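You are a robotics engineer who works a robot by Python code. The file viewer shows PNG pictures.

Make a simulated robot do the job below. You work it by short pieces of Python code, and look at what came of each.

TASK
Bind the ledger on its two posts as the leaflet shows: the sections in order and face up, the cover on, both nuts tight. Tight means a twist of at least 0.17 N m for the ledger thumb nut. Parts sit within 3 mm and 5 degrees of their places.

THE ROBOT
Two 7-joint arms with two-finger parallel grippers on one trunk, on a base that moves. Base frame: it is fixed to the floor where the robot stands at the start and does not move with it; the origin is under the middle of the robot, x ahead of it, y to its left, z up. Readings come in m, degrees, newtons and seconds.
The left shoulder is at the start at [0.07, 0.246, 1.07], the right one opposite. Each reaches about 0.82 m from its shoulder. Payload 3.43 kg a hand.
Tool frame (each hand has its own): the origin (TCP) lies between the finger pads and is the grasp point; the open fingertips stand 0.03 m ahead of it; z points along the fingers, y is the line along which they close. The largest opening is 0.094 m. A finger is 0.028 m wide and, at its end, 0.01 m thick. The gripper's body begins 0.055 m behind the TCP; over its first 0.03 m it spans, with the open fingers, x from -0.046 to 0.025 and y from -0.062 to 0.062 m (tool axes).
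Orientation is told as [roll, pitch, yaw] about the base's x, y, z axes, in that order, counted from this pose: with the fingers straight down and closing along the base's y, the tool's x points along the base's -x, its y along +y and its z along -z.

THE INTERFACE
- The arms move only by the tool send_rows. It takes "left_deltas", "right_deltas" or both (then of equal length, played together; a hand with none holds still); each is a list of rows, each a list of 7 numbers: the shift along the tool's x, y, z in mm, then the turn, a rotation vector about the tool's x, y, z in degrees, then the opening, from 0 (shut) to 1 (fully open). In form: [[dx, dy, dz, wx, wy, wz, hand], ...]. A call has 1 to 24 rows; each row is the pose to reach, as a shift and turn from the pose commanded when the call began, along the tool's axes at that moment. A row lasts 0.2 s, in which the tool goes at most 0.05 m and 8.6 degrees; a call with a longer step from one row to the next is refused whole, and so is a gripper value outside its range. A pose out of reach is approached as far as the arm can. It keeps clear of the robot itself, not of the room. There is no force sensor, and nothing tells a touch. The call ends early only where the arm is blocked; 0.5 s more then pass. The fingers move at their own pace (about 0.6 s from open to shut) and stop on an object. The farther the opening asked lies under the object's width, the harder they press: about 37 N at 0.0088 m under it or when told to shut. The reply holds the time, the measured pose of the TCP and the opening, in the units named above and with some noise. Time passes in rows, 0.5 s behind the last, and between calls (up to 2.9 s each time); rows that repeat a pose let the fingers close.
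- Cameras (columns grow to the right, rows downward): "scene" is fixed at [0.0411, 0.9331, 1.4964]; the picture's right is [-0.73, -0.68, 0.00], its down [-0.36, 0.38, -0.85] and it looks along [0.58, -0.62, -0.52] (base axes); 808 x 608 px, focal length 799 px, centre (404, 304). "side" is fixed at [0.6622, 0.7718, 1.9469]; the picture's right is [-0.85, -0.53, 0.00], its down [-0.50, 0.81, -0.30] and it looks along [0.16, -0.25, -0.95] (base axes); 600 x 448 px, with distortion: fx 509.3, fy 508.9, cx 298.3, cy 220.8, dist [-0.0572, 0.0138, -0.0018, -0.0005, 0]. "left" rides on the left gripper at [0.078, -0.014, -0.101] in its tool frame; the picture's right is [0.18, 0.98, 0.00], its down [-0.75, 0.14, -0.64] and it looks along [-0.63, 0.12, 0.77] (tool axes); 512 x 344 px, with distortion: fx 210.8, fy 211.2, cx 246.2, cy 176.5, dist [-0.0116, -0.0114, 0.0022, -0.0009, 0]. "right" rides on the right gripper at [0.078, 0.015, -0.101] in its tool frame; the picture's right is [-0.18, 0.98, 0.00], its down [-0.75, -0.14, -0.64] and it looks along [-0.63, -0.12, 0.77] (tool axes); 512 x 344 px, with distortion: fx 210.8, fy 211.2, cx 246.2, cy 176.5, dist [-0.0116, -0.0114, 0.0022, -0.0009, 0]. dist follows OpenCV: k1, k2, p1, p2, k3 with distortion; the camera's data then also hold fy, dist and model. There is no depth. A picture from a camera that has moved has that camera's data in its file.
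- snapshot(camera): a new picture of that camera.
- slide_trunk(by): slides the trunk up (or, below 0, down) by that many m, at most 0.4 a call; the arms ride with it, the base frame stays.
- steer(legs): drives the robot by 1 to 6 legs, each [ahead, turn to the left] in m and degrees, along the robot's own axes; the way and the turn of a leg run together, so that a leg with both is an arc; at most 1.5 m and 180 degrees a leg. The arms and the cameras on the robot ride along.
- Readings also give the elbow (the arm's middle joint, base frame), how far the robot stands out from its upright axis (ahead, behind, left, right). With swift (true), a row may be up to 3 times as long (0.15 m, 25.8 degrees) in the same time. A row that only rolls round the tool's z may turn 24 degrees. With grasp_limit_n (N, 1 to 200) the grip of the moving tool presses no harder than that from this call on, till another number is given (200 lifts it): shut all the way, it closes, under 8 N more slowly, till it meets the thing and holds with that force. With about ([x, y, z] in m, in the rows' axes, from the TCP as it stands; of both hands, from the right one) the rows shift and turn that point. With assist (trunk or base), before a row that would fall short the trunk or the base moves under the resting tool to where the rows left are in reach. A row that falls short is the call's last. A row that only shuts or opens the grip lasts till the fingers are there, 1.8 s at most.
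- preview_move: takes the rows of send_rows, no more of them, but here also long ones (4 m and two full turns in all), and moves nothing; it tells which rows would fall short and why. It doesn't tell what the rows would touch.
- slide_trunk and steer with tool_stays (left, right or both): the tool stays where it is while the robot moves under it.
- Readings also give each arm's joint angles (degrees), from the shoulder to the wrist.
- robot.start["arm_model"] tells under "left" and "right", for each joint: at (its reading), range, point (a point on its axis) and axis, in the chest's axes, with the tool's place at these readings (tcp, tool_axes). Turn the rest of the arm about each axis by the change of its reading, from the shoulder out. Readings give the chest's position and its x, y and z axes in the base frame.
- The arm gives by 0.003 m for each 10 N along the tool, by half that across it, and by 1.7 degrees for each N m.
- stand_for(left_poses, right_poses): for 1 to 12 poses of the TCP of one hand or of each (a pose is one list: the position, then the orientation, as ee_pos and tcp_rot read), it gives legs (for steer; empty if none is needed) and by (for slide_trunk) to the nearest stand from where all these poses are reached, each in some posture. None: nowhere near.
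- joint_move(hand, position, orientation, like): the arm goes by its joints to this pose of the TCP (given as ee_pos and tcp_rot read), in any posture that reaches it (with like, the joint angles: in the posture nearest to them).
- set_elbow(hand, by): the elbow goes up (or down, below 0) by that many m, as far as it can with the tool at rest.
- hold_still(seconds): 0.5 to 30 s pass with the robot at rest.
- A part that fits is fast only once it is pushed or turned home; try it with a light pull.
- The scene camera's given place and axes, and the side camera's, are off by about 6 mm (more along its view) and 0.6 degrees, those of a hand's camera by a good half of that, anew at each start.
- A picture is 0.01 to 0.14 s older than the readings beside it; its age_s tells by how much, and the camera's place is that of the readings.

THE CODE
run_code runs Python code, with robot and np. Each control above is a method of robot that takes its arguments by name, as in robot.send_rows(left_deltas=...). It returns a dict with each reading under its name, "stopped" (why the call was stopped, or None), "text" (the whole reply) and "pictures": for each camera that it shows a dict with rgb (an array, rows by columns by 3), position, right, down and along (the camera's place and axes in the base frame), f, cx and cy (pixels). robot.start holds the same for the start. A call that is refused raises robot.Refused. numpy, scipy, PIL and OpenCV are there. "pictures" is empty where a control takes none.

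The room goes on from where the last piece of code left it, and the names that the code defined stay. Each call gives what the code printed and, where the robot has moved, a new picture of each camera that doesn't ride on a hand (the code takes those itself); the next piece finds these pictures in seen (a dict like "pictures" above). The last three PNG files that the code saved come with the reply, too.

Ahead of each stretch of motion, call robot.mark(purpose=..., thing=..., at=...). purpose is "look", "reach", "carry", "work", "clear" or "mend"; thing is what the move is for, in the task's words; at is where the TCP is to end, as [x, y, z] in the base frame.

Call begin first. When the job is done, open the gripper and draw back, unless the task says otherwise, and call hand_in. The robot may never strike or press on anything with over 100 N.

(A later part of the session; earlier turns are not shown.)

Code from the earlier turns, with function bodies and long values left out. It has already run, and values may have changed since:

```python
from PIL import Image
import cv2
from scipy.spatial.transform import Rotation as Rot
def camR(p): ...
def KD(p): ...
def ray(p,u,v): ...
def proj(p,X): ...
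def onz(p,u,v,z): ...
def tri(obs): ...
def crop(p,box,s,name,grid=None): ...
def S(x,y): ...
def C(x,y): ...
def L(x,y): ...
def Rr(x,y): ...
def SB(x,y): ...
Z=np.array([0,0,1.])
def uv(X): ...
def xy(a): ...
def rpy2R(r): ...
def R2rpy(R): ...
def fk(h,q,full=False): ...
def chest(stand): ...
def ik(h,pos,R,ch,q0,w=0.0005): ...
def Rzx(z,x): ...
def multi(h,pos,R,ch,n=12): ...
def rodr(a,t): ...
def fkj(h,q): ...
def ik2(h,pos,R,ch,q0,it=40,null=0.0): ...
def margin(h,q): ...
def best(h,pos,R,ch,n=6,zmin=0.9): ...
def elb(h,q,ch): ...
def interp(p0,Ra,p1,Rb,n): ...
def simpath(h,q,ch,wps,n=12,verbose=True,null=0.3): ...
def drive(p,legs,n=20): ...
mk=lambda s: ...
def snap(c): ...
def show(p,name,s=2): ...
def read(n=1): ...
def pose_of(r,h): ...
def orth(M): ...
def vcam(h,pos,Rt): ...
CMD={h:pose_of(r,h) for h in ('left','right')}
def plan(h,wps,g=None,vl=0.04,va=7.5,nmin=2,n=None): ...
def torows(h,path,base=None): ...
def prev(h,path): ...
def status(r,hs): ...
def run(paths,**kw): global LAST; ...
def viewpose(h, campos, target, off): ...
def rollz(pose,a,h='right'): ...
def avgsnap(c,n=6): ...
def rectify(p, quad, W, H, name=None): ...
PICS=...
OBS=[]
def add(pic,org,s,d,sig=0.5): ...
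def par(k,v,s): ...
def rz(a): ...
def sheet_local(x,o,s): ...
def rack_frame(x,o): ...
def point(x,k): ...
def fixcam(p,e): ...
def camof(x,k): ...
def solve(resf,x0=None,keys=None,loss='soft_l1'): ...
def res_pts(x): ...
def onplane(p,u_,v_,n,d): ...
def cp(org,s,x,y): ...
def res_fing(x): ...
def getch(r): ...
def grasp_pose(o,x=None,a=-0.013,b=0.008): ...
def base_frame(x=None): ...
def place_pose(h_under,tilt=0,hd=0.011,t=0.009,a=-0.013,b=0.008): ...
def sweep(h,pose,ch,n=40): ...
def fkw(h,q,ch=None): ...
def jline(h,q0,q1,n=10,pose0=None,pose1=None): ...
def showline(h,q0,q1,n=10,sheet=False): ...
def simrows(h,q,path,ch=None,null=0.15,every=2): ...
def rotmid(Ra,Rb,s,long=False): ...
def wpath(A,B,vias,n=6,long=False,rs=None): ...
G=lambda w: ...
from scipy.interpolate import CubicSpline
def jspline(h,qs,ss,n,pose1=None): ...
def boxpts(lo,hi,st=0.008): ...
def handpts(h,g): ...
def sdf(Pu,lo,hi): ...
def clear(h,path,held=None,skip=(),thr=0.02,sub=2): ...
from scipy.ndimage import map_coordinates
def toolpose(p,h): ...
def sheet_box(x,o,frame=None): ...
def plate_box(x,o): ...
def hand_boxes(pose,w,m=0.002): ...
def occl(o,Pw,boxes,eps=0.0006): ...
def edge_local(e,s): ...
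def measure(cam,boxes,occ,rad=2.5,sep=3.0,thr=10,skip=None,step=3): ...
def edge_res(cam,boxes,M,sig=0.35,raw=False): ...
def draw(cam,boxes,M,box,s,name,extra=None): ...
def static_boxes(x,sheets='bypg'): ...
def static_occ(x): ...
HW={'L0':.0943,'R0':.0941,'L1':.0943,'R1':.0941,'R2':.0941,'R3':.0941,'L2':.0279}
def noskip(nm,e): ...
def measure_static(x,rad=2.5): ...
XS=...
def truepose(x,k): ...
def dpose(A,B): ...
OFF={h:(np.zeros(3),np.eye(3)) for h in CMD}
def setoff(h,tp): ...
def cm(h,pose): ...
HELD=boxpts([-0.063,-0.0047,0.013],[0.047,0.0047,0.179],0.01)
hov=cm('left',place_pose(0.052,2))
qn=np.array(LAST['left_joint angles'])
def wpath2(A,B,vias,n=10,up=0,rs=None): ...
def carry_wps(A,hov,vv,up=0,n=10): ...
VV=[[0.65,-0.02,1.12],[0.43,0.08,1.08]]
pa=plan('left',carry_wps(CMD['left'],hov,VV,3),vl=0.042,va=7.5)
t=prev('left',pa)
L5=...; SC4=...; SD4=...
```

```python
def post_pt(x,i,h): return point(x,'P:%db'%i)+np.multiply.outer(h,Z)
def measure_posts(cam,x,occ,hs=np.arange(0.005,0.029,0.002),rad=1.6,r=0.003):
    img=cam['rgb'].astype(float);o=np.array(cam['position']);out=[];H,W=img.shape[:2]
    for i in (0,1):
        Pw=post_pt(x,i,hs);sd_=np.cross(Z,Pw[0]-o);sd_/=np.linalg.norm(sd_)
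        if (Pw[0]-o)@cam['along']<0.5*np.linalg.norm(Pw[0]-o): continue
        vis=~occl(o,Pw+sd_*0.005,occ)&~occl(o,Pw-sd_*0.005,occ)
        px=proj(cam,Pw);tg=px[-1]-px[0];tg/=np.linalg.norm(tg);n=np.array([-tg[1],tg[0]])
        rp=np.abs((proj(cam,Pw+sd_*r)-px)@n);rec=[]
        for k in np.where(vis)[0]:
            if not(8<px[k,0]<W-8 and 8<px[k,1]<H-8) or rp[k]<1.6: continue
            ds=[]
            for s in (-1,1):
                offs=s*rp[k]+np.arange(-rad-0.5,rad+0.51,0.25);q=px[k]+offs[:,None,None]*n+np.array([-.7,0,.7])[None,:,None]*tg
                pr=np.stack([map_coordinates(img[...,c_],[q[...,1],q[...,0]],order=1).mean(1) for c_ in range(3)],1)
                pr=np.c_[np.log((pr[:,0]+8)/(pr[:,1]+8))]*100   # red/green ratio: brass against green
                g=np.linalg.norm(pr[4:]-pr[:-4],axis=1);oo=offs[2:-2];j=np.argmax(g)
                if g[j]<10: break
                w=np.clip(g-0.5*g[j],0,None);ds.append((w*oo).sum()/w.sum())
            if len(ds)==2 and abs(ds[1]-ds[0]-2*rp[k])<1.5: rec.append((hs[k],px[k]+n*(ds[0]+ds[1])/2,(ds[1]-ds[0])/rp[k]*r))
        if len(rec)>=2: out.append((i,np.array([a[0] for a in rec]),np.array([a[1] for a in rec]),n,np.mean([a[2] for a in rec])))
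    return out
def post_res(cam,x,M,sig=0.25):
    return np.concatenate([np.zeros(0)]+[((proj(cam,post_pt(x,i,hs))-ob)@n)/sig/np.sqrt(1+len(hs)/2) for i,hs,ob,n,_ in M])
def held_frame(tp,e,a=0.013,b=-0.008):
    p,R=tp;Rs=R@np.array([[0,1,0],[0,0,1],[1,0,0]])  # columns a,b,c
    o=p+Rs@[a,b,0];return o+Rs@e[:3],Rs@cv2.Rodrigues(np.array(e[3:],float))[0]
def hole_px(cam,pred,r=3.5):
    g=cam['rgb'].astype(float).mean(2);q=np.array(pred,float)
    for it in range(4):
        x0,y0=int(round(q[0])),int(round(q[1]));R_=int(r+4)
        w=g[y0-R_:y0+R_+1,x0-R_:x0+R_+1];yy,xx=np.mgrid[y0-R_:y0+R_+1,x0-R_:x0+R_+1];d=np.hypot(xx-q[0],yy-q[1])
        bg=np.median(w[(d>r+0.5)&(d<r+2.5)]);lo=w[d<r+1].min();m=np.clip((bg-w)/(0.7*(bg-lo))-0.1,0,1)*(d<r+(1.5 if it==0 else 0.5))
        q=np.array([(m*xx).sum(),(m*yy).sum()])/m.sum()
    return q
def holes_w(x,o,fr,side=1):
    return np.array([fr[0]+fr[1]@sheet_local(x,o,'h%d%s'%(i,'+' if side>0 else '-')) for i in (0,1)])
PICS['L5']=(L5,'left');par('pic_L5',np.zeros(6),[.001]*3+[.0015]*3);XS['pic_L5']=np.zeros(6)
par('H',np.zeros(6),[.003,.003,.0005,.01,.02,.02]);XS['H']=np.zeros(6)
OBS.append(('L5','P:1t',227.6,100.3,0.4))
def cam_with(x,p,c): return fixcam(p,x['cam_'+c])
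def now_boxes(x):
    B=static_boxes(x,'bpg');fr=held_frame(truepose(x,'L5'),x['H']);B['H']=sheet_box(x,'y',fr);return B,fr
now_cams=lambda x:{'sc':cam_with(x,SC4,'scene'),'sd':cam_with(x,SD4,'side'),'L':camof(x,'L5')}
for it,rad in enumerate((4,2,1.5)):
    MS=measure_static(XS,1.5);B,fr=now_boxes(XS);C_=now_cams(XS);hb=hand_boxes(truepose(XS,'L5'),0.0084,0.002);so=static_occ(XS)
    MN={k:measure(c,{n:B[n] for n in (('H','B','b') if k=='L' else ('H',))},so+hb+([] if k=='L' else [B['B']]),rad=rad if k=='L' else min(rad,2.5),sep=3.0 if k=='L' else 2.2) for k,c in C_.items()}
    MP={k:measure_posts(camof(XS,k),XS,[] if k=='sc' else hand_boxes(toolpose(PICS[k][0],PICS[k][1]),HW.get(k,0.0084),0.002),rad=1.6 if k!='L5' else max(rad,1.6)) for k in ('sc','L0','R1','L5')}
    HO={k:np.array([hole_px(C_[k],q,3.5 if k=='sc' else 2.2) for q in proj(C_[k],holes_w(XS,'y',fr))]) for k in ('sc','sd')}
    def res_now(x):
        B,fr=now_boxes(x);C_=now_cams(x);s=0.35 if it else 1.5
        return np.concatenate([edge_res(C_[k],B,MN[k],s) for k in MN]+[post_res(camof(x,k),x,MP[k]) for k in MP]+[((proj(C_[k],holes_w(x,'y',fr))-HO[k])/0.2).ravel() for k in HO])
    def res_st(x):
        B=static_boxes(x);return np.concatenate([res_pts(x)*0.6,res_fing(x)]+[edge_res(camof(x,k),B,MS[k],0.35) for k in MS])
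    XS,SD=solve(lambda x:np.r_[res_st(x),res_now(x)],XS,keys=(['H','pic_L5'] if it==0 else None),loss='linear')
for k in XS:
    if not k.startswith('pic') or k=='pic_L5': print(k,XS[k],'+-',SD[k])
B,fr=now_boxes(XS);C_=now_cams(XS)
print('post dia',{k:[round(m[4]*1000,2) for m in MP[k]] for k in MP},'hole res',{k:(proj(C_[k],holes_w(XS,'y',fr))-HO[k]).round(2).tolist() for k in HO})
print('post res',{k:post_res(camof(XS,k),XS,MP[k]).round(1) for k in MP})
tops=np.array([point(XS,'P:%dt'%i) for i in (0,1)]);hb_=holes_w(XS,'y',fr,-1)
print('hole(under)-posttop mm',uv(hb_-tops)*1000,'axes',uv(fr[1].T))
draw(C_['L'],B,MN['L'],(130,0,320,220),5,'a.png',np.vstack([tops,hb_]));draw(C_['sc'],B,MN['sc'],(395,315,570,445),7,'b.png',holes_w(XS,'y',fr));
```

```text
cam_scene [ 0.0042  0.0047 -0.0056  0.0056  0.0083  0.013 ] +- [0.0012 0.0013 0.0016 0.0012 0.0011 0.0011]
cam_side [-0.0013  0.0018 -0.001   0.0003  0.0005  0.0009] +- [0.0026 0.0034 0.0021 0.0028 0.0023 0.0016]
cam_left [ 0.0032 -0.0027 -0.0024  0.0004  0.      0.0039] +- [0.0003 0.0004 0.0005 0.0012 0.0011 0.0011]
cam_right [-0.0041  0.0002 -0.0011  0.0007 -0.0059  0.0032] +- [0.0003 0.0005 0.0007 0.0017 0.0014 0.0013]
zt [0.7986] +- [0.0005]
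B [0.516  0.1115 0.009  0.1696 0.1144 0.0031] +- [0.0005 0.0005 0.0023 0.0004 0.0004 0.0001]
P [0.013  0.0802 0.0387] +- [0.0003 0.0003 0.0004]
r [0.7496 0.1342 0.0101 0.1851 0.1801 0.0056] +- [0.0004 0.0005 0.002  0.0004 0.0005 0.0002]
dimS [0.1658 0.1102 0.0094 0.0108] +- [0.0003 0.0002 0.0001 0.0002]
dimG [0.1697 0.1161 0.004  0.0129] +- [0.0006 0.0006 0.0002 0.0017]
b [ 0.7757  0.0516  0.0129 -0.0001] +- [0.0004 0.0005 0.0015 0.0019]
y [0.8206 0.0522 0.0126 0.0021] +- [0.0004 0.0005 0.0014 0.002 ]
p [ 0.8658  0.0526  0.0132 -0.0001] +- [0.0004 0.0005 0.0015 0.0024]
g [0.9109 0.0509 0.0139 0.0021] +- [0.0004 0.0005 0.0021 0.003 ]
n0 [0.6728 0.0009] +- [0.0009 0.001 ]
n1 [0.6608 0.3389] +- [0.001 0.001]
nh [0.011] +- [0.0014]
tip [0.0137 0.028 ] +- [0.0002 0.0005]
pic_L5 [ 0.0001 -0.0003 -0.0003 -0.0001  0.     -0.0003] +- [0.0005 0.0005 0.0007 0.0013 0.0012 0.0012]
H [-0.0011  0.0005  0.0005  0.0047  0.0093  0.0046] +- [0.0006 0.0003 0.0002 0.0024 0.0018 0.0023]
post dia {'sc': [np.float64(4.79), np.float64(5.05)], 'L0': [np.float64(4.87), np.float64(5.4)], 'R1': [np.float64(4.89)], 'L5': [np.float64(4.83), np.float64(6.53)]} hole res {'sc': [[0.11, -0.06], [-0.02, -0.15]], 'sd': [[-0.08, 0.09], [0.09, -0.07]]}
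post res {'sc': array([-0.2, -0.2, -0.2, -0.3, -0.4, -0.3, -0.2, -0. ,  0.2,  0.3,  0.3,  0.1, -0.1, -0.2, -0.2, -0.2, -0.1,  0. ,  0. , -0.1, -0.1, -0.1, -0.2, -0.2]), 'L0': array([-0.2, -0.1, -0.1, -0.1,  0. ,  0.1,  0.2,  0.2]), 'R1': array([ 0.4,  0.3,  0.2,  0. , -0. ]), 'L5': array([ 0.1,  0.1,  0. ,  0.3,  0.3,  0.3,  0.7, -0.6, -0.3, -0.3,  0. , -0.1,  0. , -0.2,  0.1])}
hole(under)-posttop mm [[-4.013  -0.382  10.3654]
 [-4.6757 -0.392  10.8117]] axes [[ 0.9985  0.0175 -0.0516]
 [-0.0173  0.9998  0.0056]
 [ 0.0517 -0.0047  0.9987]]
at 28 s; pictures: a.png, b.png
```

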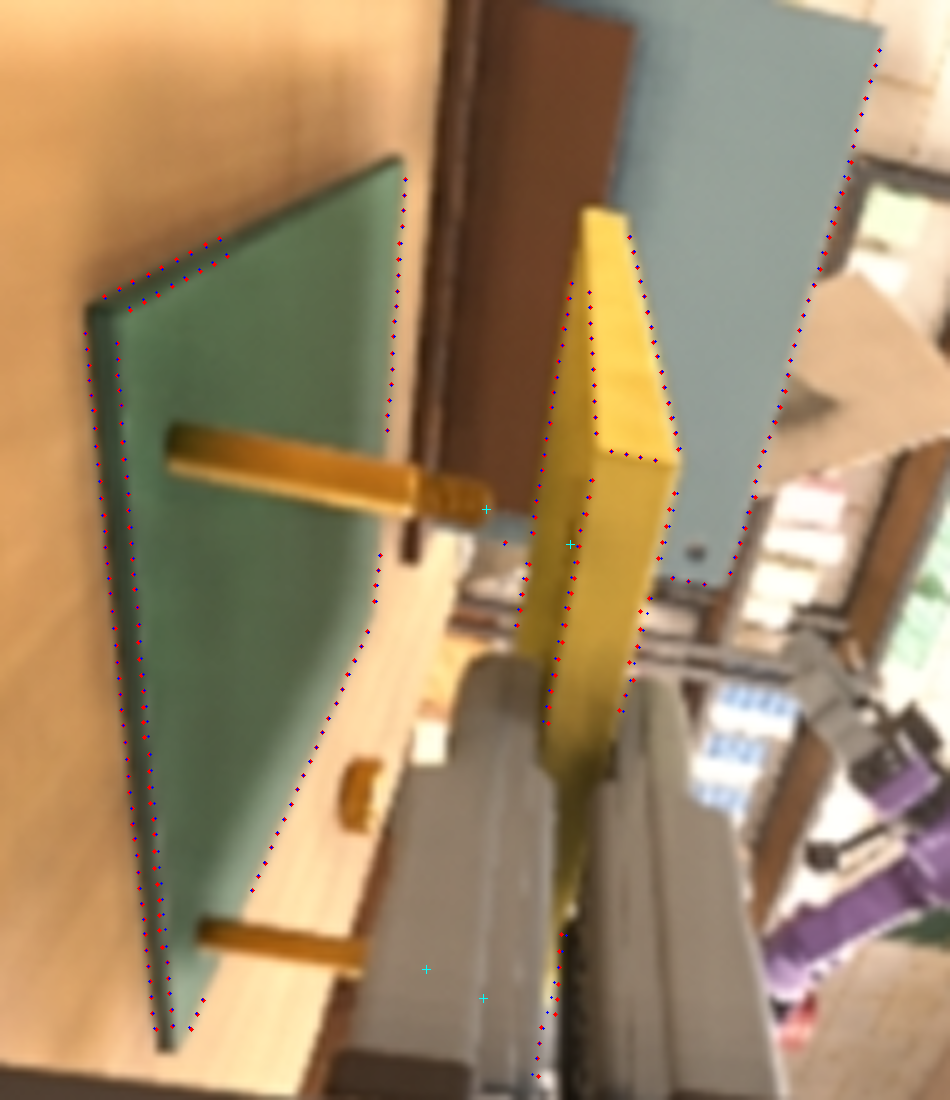

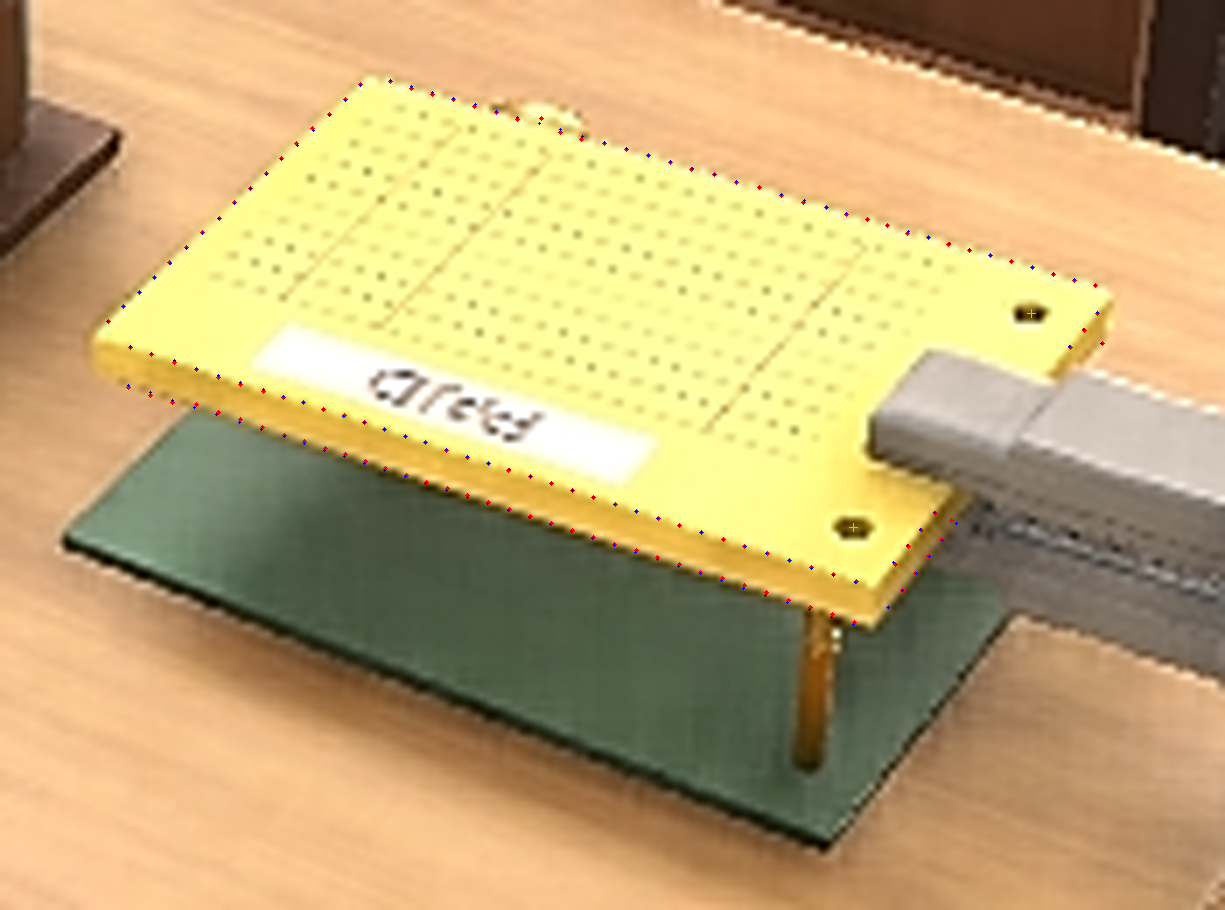

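```python
zt=XS['zt'][0];cL=C_['L'];cs=C_['sc']
# rectified views of the table's end
q=xy([[0.43,0.05,zt],[0.48,0.05,zt],[0.48,0.20,zt],[0.43,0.20,zt]])
a=rectify(cL,q,300,900);b=rectify(camof(XS,'sc'),q,300,900);c=rectify(camof(XS,'sd'),q,300,900);d=rectify(camof(XS,'R1'),q,300,900)
im=np.hstack([a,b,c,d]).copy()
for k in range(4):
    for u_ in (0.445,0.45,0.455): X_=int(k*300+(u_-0.43)*6000);cv2.line(im,(X_,0),(X_,30),(0,0,255),1);cv2.line(im,(X_,430),(X_,470),(0,0,255),1);cv2.line(im,(X_,870),(X_,900),(0,0,255),1)
Image.fromarray(im).save('a.png')
tp=truepose(XS,'L5');print(uv(tp[0]),dpose(tp,CMD['left']))
cor=np.array([tp[0]+tp[1]@[x_,y_,z_] for x_ in (-.046,.025) for y_ in (-.0455,.0455) for z_ in (-.057,-.075)])
print(uv(cor))
draw(cs,B,[],(555,345,660,460),9,'b.png',cor);
```

```text
[0.502  0.1184 0.8562] (array([-1.01,  0.91, -4.26]), array([0.23, 0.19, 0.24]))
[[0.4437 0.0716 0.8132]
 [0.4258 0.0714 0.8139]
 [0.4476 0.0716 0.9041]
 [0.4296 0.0714 0.9048]
 [0.4428 0.1426 0.8132]
 [0.4248 0.1424 0.814 ]
 [0.4467 0.1426 0.9041]
 [0.4287 0.1424 0.9049]]
at 28 s; pictures: a.png, b.png
```

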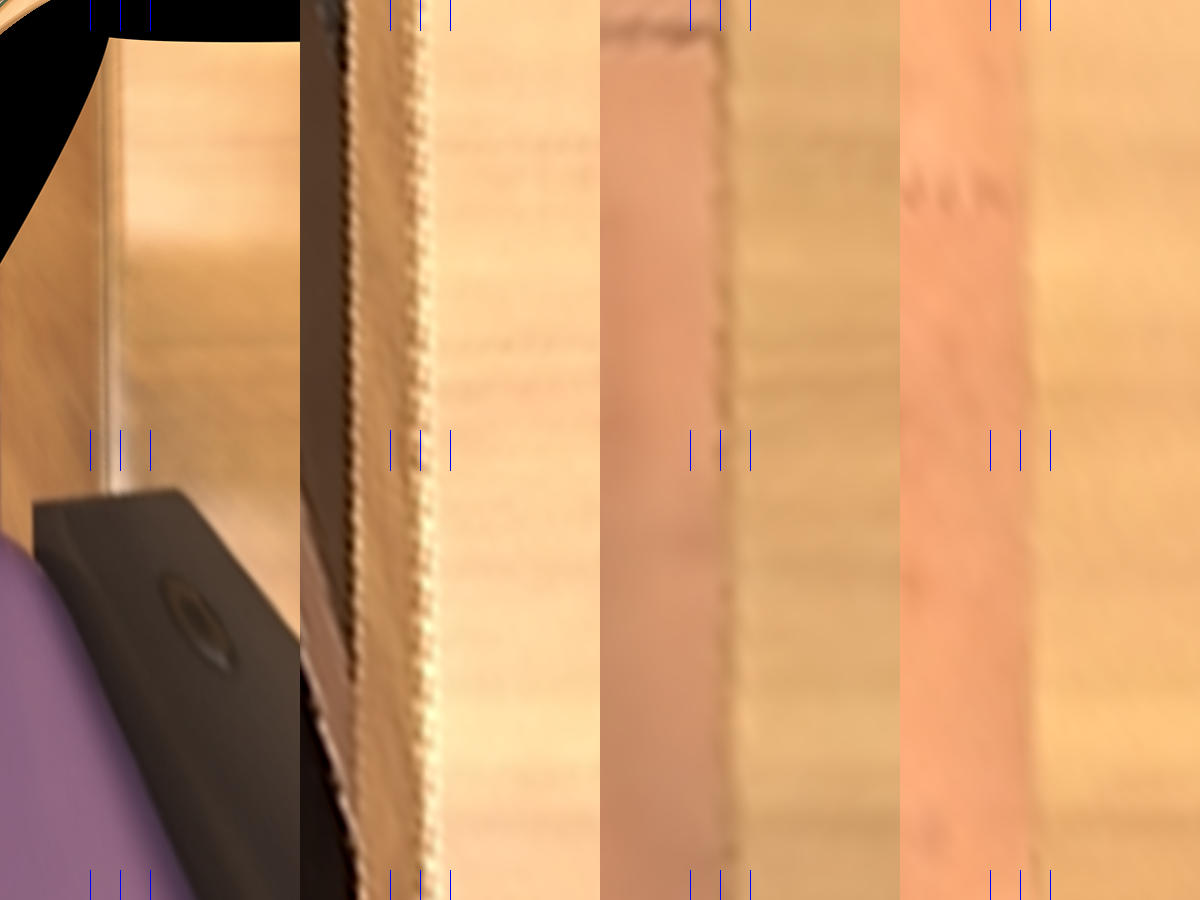

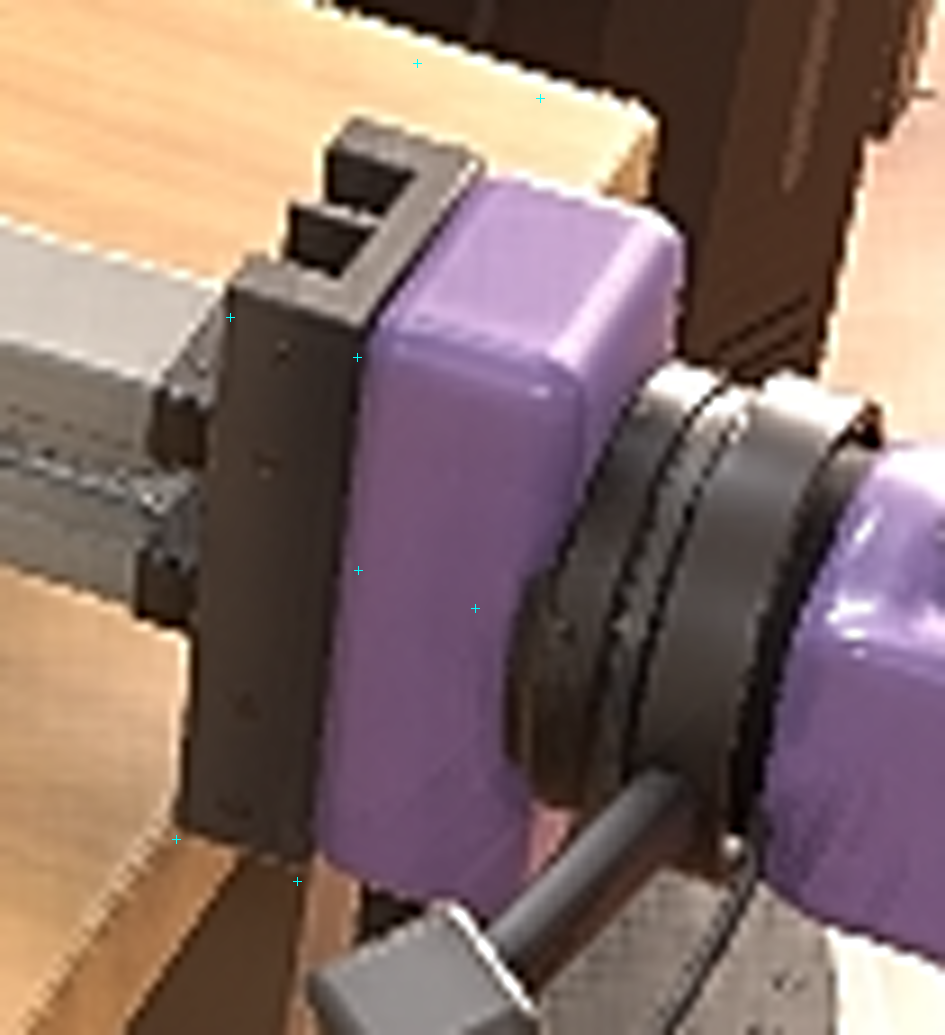

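```python
def sheet_target(x,o,h,tilt,du=0,dv=0):
    """frame of sheet o with its hole-line mid-plane over the posts, underside h above the board"""
    L_,W_,t_,hd=x['dimG' if o=='g' else 'dimS'];p,R=base_frame(x);Rs=R@rodr([0,1,0],np.radians(tilt))
    return p+R@[du,dv,0]+Z*(h+t_/2)-Rs[:,0]*hd,Rs
def tool_for(fr_t,fr,tp):
    Rrel=fr_t[1]@fr[1].T;return fr_t[0]+Rrel@(tp[0]-fr[0]),Rrel@tp[1]
NP=[0]
def fit_hover(o,w,x=None,under=(),plot=True,rads=(4,2,1.5),H0=None,board_free=True):
    global XS,FR,TP,LP,SCP
    x=dict(x or XS);NP[0]+=1;k='Lh%d'%NP[0]
    LP=avgsnap('left',4);SCP=avgsnap('scene',3);SDP=avgsnap('side',3)
    PICS_h=LP;par('pic_h',np.zeros(6),[.001]*3+[.0015]*3);x['pic_h']=np.zeros(6)
    par('dB',np.zeros(3),[.003,.003,.02] if board_free else [1e-5]*3);x['dB']=np.zeros(3);B0=x['B'].copy()
    if H0 is not None: x['H']=H0
    def st(x):
        x=dict(x);b=B0.copy();b[:3]+=x['dB'];x['B']=b
        tp=toolpose(fixcam(LP,x['pic_h']),'left');fr=held_frame(tp,x['H'])
        B={'H':sheet_box(x,o,fr),'B':plate_box(x,'B')}
        for i,s in enumerate(under): B['U%d'%i]=sheet_box(x,s,sheet_target(x,s,i*TS,0))
        return x,tp,fr,B,{'sc':cam_with(x,SCP,'scene'),'sd':cam_with(x,SDP,'side'),'L':fixcam(LP,x['cam_left']+x['pic_h'])}
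    for it,rad in enumerate(rads):
        xx,tp,fr,B,C_=st(x);hb=hand_boxes(tp,w,0.002);so=static_occ(xx);ub=[B[n] for n in B if n[0]=='U']
        MN={k:measure(c,{n:B[n] for n in ('H','B')},so+hb+ub,rad=rad if k=='L' else min(rad,2.5),sep=(3.0 if k=='L' else 2.2) if o!='g' else (3.0 if k=='L' else 1.2)) for k,c in C_.items()}
        hs=np.arange(0.004+len(under)*TS,0.029,0.0015)
        MP={k:measure_posts(C_[k],xx,hb+ub+[B['H']],hs,rad=max(1.6,rad*(k=='L'))) if len(hs)>2 and not under else [] for k in ('sc','L')}
        HO={k:np.array([hole_px(C_[k],q,3.5 if k=='sc' else 2.2) for q in proj(C_[k],holes_w(xx,o,fr))]) for k in ('sc','sd')} if (o!='g' and (fr[0][2]-base_frame(xx)[0][2])>0.043) else {}
        def res(x):
            xx,tp,fr,B,C_=st(x);s=0.35 if it else 1.5
            return np.concatenate([edge_res(C_[k],B,MN[k],s) for k in MN]+[post_res(C_[k],xx,MP[k]) for k in MP]+[((proj(C_[k],holes_w(xx,o,fr))-HO[k])/(0.25 if it else 1)).ravel() for k in HO])
        x,SD=solve(res,x,keys=['H','pic_h','dB'],loss='linear')
    xx,tp,fr,B,C_=st(x);XS=xx;FR=fr;TP=tp
    tops=np.array([point(xx,'P:%dt'%i) for i in (0,1)]);hb_=holes_w(xx,o,fr,-1)
    print('H',x['H'],'pic',x['pic_h'],'board moved',x['dB'],'+-',SD['dB'])
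    print('med res',{k:(len(d:=edge_res(C_[k],B,MN[k],raw=True)),round(float(np.median(np.abs(d))),2)) for k in MN},'holes',{k:(proj(C_[k],holes_w(xx,o,fr))-HO[k]).round(2).tolist() for k in HO})
    Rl=base_frame(xx)[1].T@fr[1]
    print('hole(under)-posttop mm',(uv(hb_-tops)*1000).round(2).tolist(),'roll,pitch,yaw',np.degrees(Rot.from_matrix(Rl).as_rotvec()).round(2),'true-cmd',dpose(tp,CMD['left']))
    if plot: draw(C_['L'],B,MN['L'],(140,20,300,220),5,'a.png',np.vstack([tops,hb_]));draw(C_['sc'],B,MN['sc'],(395,315,590,450),6,'b.png',holes_w(xx,o,fr))
    return C_
TS=0.009
FR=fr;TP=tp;setoff('left',TP);PH=XS['P'][2]
tg=cm('left',tool_for(sheet_target(XS,'y',PH+0.003,3),FR,TP));print(dpose(tg,CMD['left']))
run({'left':plan('left',[tg],n=3)})
C_=fit_hover('y',0.0084,rads=(2.5,1.5))
```

```text
(array([ 4.16,  0.6 , -7.61]), array([-0.32,  0.04, -0.47]))
left uv [0.5072 0.118  0.851 ] err mm [-0.  -0.  -1.9] rot err [0.12 0.12 0.18] w 0.0084 q [109.5, 45.8, 0.4, 68.9, -155.1, 111.0, -88.4] elbow [ 0.35 -0.1   1.11]
t 28.6 stopped None chest [ 0.6855 -0.5122  1.069 ] ["left joints allow a turn about the tool's z of: [90.0, -300.0]"]
H [-0.0012  0.0005  0.0005  0.0043  0.0092  0.0043] pic [-0.0008 -0.0009 -0.0011 -0.0006  0.0009 -0.0001] board moved [-0.0001  0.0002 -0.0019] +- [0.0003 0.0003 0.0033]
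med res {'sc': (139, 0.14), 'sd': (29, 0.11), 'L': (234, 0.14)} holes {'sc': [[0.09, -0.08], [-0.02, -0.01]], 'sd': [[-0.03, 0.08], [0.13, -0.18]]}
hole(under)-posttop mm [[0.65, 0.65, 3.75], [0.54, 0.64, 3.57]] roll,pitch,yaw [-0.13  2.9   0.08] true-cmd (array([-0.18,  1.69, -3.64]), array([0.13, 0.1 , 0.23]))
at 29 s; pictures: scene, side, a.png, b.png
```

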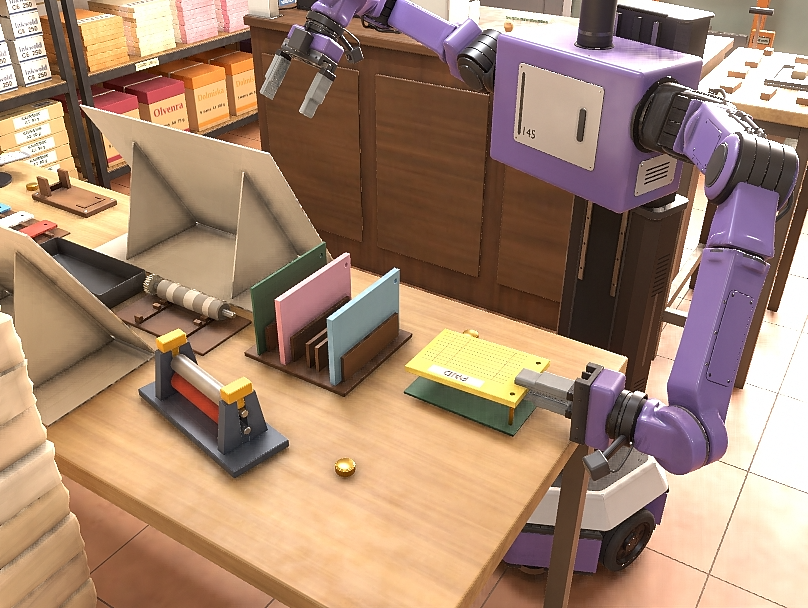

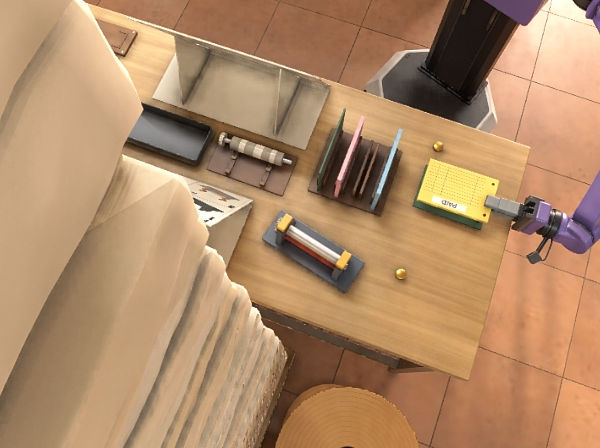

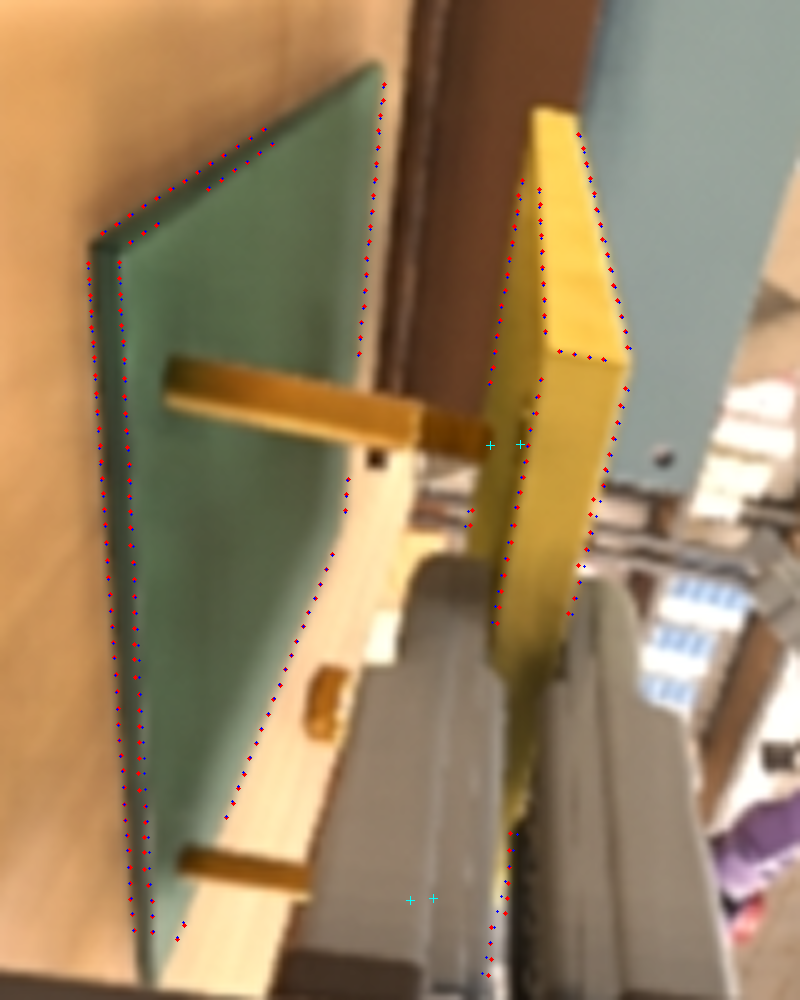

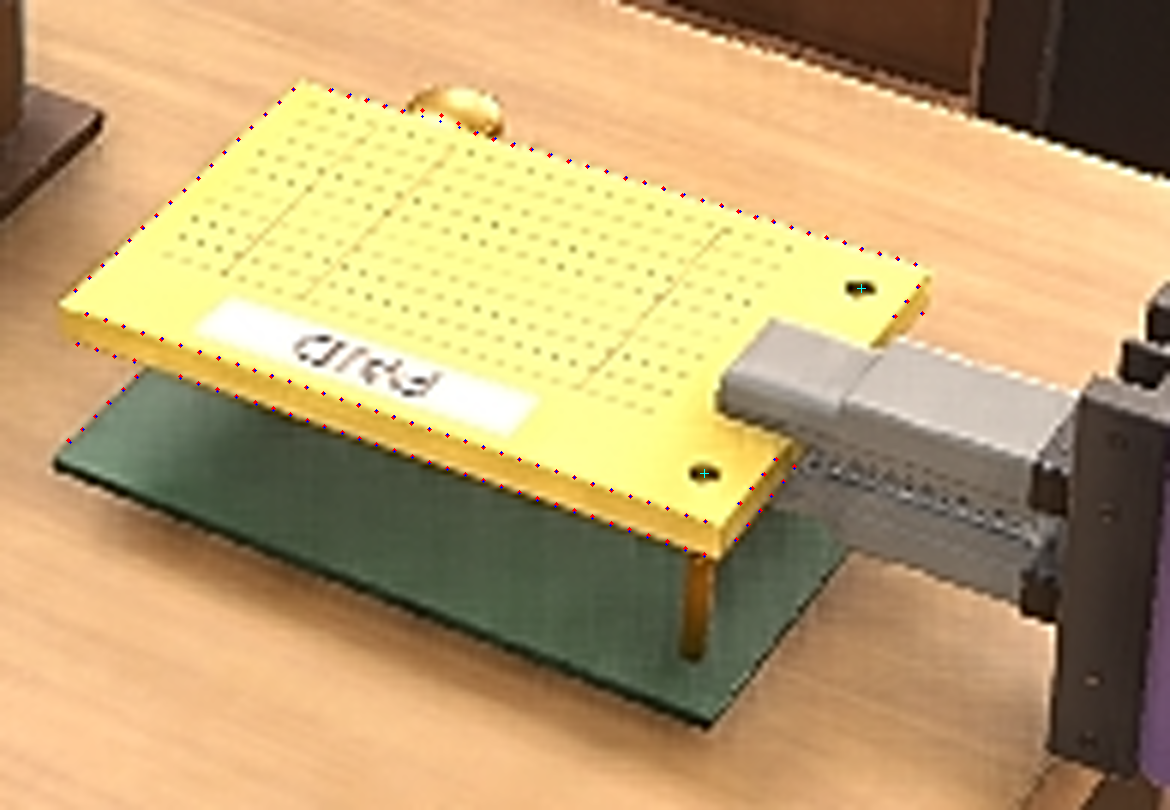

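```python
setoff('left',TP)
tg0=cm('left',tool_for(sheet_target(XS,'y',PH+0.002,3),FR,TP));tg=cm('left',tool_for(sheet_target(XS,'y',PH-0.004,3),FR,TP));print(dpose(tg,CMD['left']))
run({'left':[(*tg0,0.0)]+[(p,R,0.0) for p,R in interp(*tg0,*tg,2)]})
C_=fit_hover('y',0.0084,rads=(3,1.5))
```

```text
(array([-0.82, -0.63, -7.6 ]), array([ 0.13,  0.1 , -0.08]))
left uv [0.5074 0.1185 0.8455] err mm [1.  1.1 0.2] rot err [0.09 0.12 0.26] w 0.0084 q [108.2, 45.7, 0.8, 68.2, -155.0, 111.0, -88.9] elbow [ 0.35 -0.1   1.1 ]
t 29.5 stopped None chest [ 0.6857 -0.5128  1.069 ] ["left joints allow a turn about the tool's z of: [90.0, -300.0]"]
H [-0.0014  0.0006  0.0004  0.0057  0.0088  0.0039] pic [-0.0006  0.0001 -0.0009 -0.0001  0.0001 -0.0009] board moved [ 0.0003 -0.0004  0.0039] +- [0.0003 0.0004 0.004 ]
med res {'sc': (138, 0.16), 'sd': (29, 0.09), 'L': (232, 0.22)} holes {}
hole(under)-posttop mm [[-0.11, 0.13, -2.05], [0.06, 0.13, -2.06]] roll,pitch,yaw [-0.01  3.08 -0.12] true-cmd (array([ 0.46,  1.42, -1.58]), array([0.04, 0.2 , 0.36]))
at 30 s; pictures: scene, side, a.png, b.png
```

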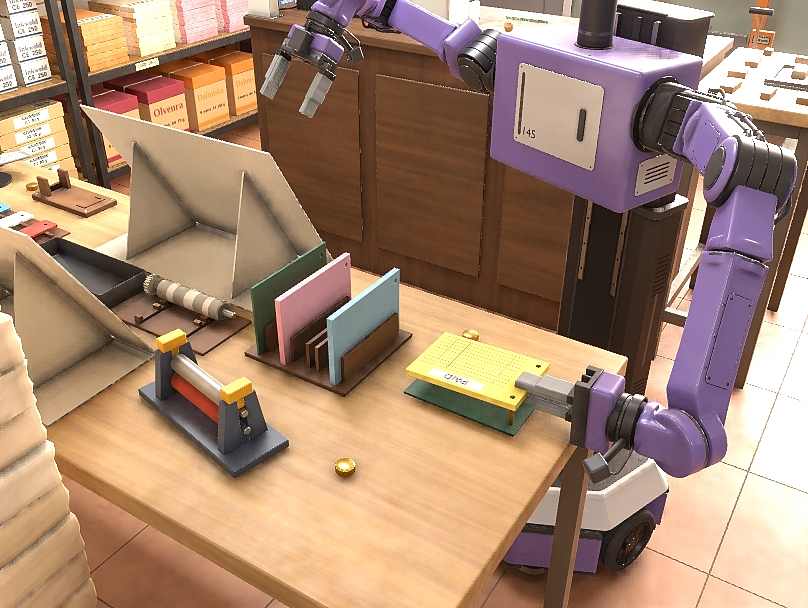

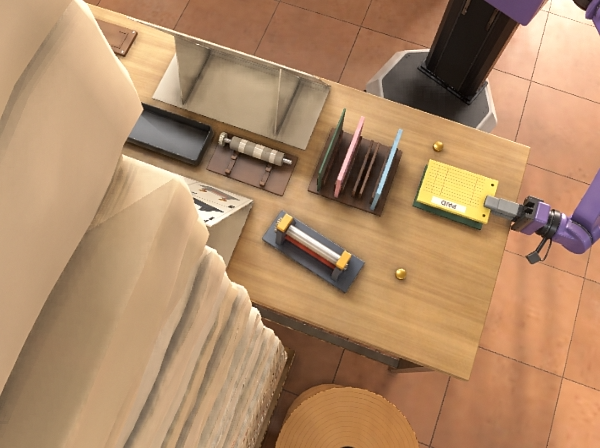

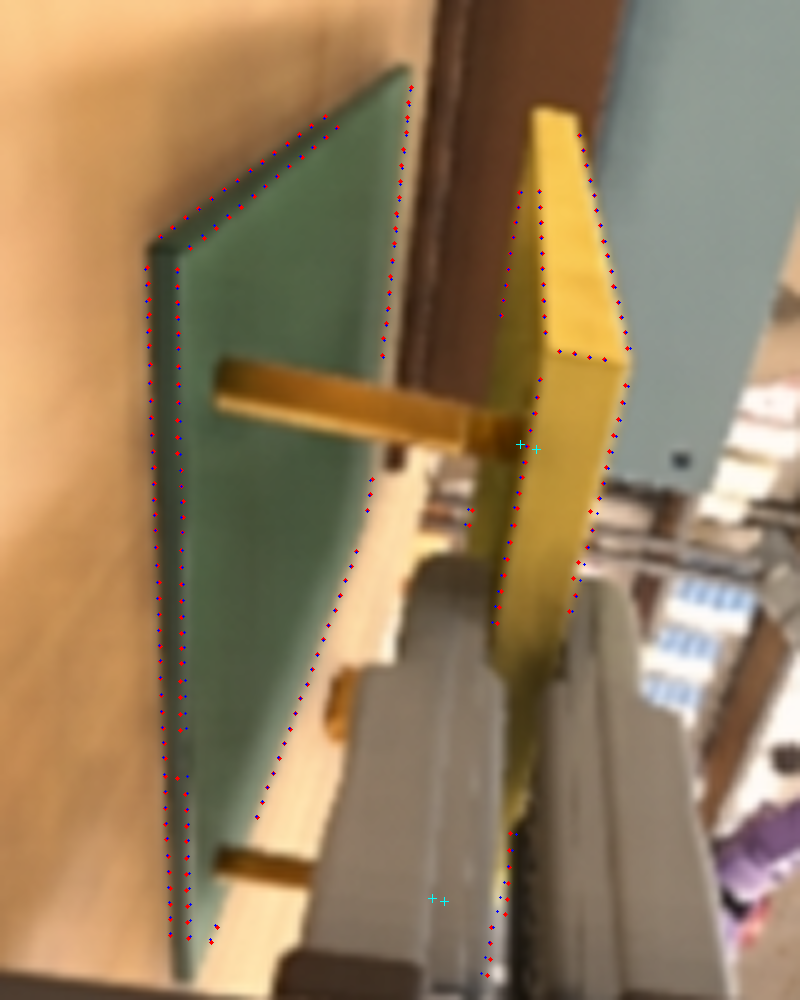

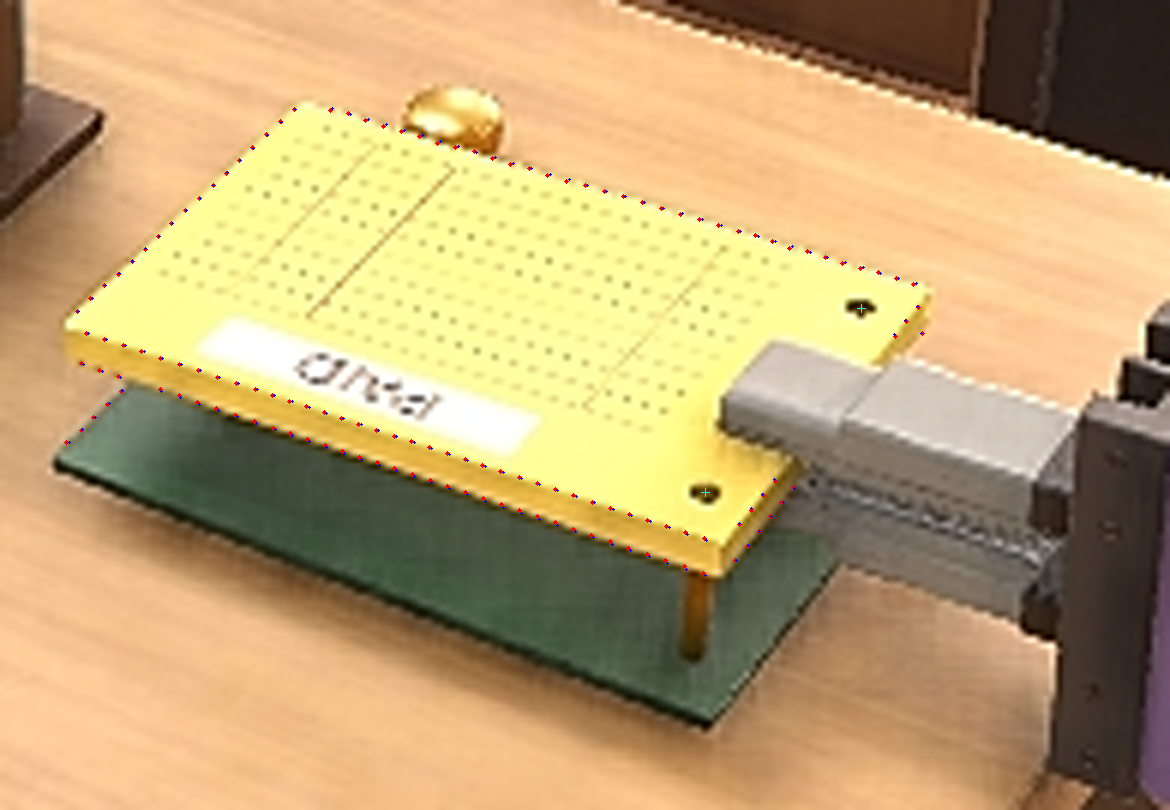

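```python
setoff('left',TP)
tg=cm('left',tool_for(sheet_target(XS,'y',PH-0.007,3.5),FR,TP));print(dpose(tg,CMD['left']))
run({'left':[(p,R,0.0) for p,R in interp(*CMD['left'],*tg,2)]})
C_=fit_hover('y',0.0084,rads=(3,1.5))
```

```text
(array([-0.24, -0.18, -4.77]), array([0.01, 0.42, 0.12]))
left uv [0.5087 0.1178 0.8438] err mm [2.5 0.6 3.3] rot err [0.38 0.91 0.23] w 0.0084 q [108.6, 45.3, 0.2, 68.4, -154.6, 109.9, -88.5] elbow [ 0.35 -0.1   1.11]
t 30.5 stopped None chest [ 0.6853 -0.5151  1.0681] ["left joints allow a turn about the tool's z of: [90.0, -300.0]"]
H [-0.0008  0.0004  0.0005  0.0046  0.0097  0.0056] pic [-0.     -0.0014  0.0002 -0.0006  0.0006 -0.0005] board moved [-0.0001  0.0002 -0.0018] +- [0.0003 0.0004 0.0041]
med res {'sc': (137, 0.17), 'sd': (29, 0.08), 'L': (235, 0.21)} holes {}
hole(under)-posttop mm [[0.75, -0.04, -3.88], [0.74, -0.04, -3.49]] roll,pitch,yaw [0.28 4.3  0.02] true-cmd (array([0.94, 1.73, 2.01]), array([0.38, 0.95, 0.17]))
at 31 s; pictures: scene, side, a.png, b.png
```

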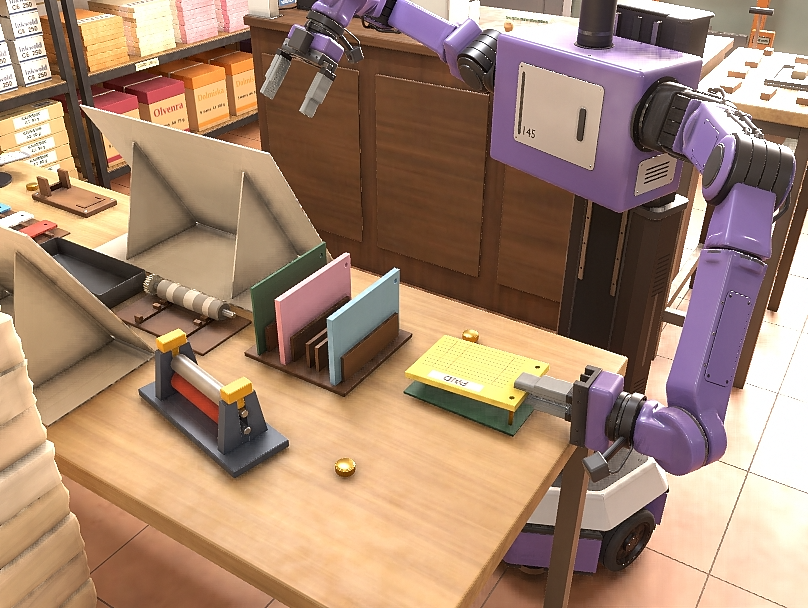

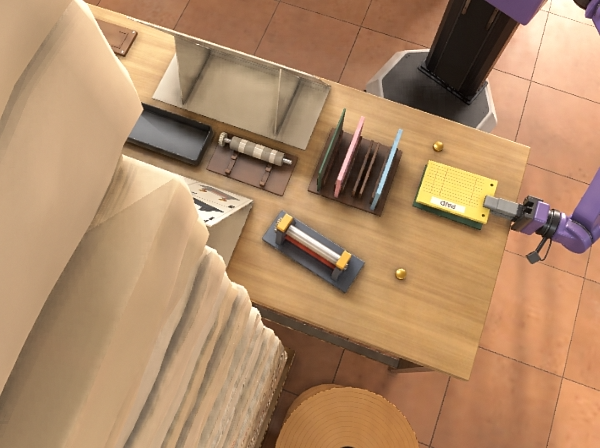

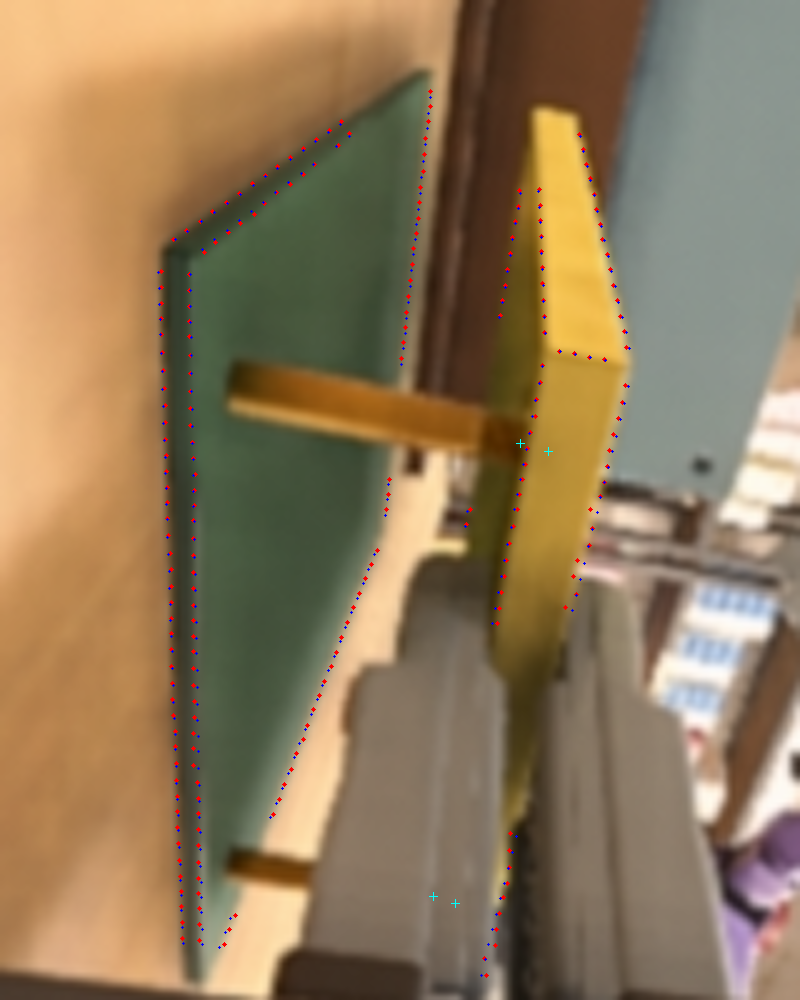

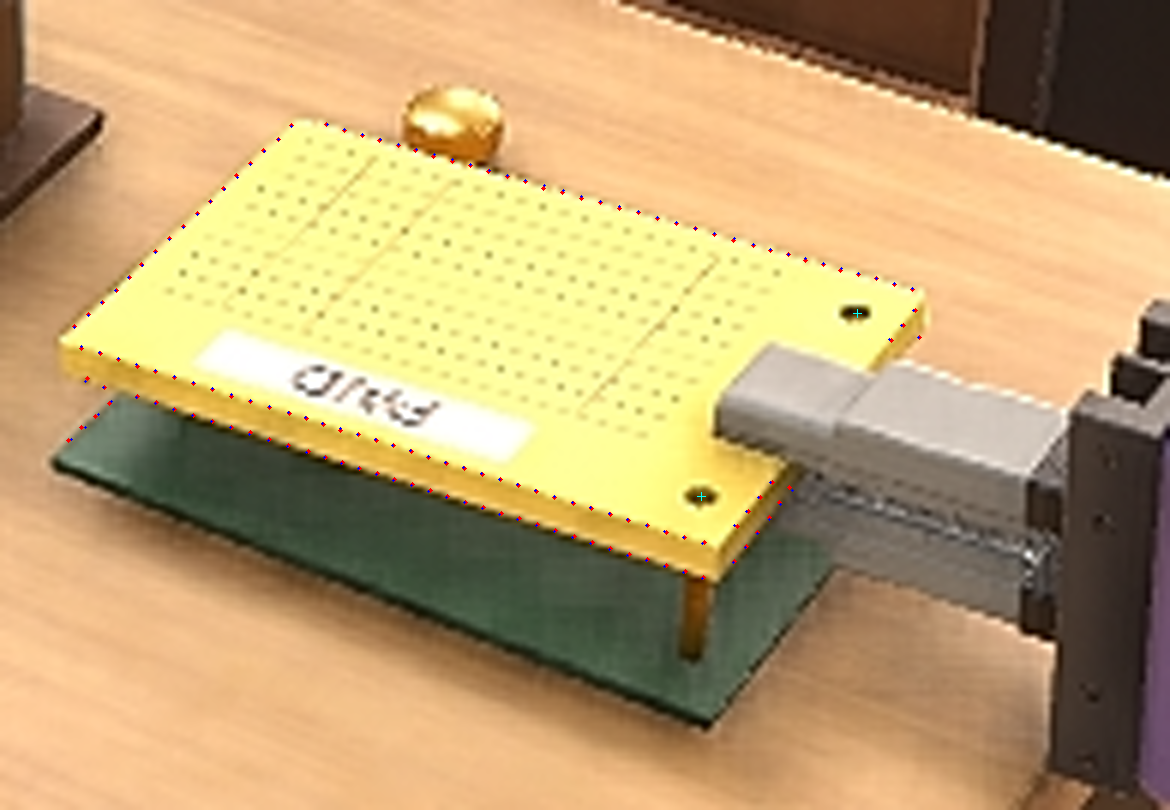

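```python
OFF['left']=(xy([-0.0002,0.0015,-0.0036]),Rot.from_rotvec(xy(np.radians([0.13,0.1,0.23]))).as_matrix())
seq=[(PH-0.0025,5.0),(PH-0.004,6.5),(PH-0.007,8.2),(0.029,9.5)]
pa=[(*cm('left',tool_for(sheet_target(XS,'y',h_,t_),FR,TP)),0.0) for h_,t_ in seq]
print([dpose(p[:2],CMD['left']) for p in pa])
robot.mark(purpose="carry",thing="yellow section",at=[float(a) for a in pa[-1][0]])
run({'left':pa})
C_=fit_hover('y',0.0084,rads=(3,1.5))
```

```text
[(array([0.06, 0.3 , 7.05]), array([-0.04,  1.55, -0.08])), (array([0.1 , 0.3 , 6.16]), array([-0.05,  3.05, -0.08])), (array([0.17, 0.3 , 3.83]), array([-0.06,  4.75, -0.08])), (array([0.24, 0.3 , 1.62]), array([-0.06,  6.05, -0.09]))]
left uv [0.5065 0.1189 0.8414] err mm [ 0.1  1.3 -0.7] rot err [ 0.04 -0.24 -0.02] w 0.0084 q [111.3, 41.4, -6.1, 70.0, -151.9, 108.6, -88.3] elbow [ 0.37 -0.1   1.12]
t 31.9 stopped None chest [ 0.6849 -0.5126  1.0703] ["left joints allow a turn about the tool's z of: [90.0, -300.0]"]
H [-0.0012  0.0006  0.0005  0.0042  0.0104  0.0049] pic [ 0.0007 -0.0019 -0.0002 -0.0006  0.0003 -0.0015] board moved [-0.0014  0.0006 -0.0047] +- [0.0004 0.0004 0.006 ]
med res {'sc': (130, 0.17), 'sd': (29, 0.18), 'L': (213, 0.24)} holes {}
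hole(under)-posttop mm [[-0.04, -0.13, -8.43], [-0.08, -0.13, -8.69]] roll,pitch,yaw [-0.19  9.14  0.01] true-cmd (array([-0.48,  1.93, -2.68]), array([-0.02, -0.3 ,  0.02]))
at 32 s; pictures: scene, side, a.png, b.png
```

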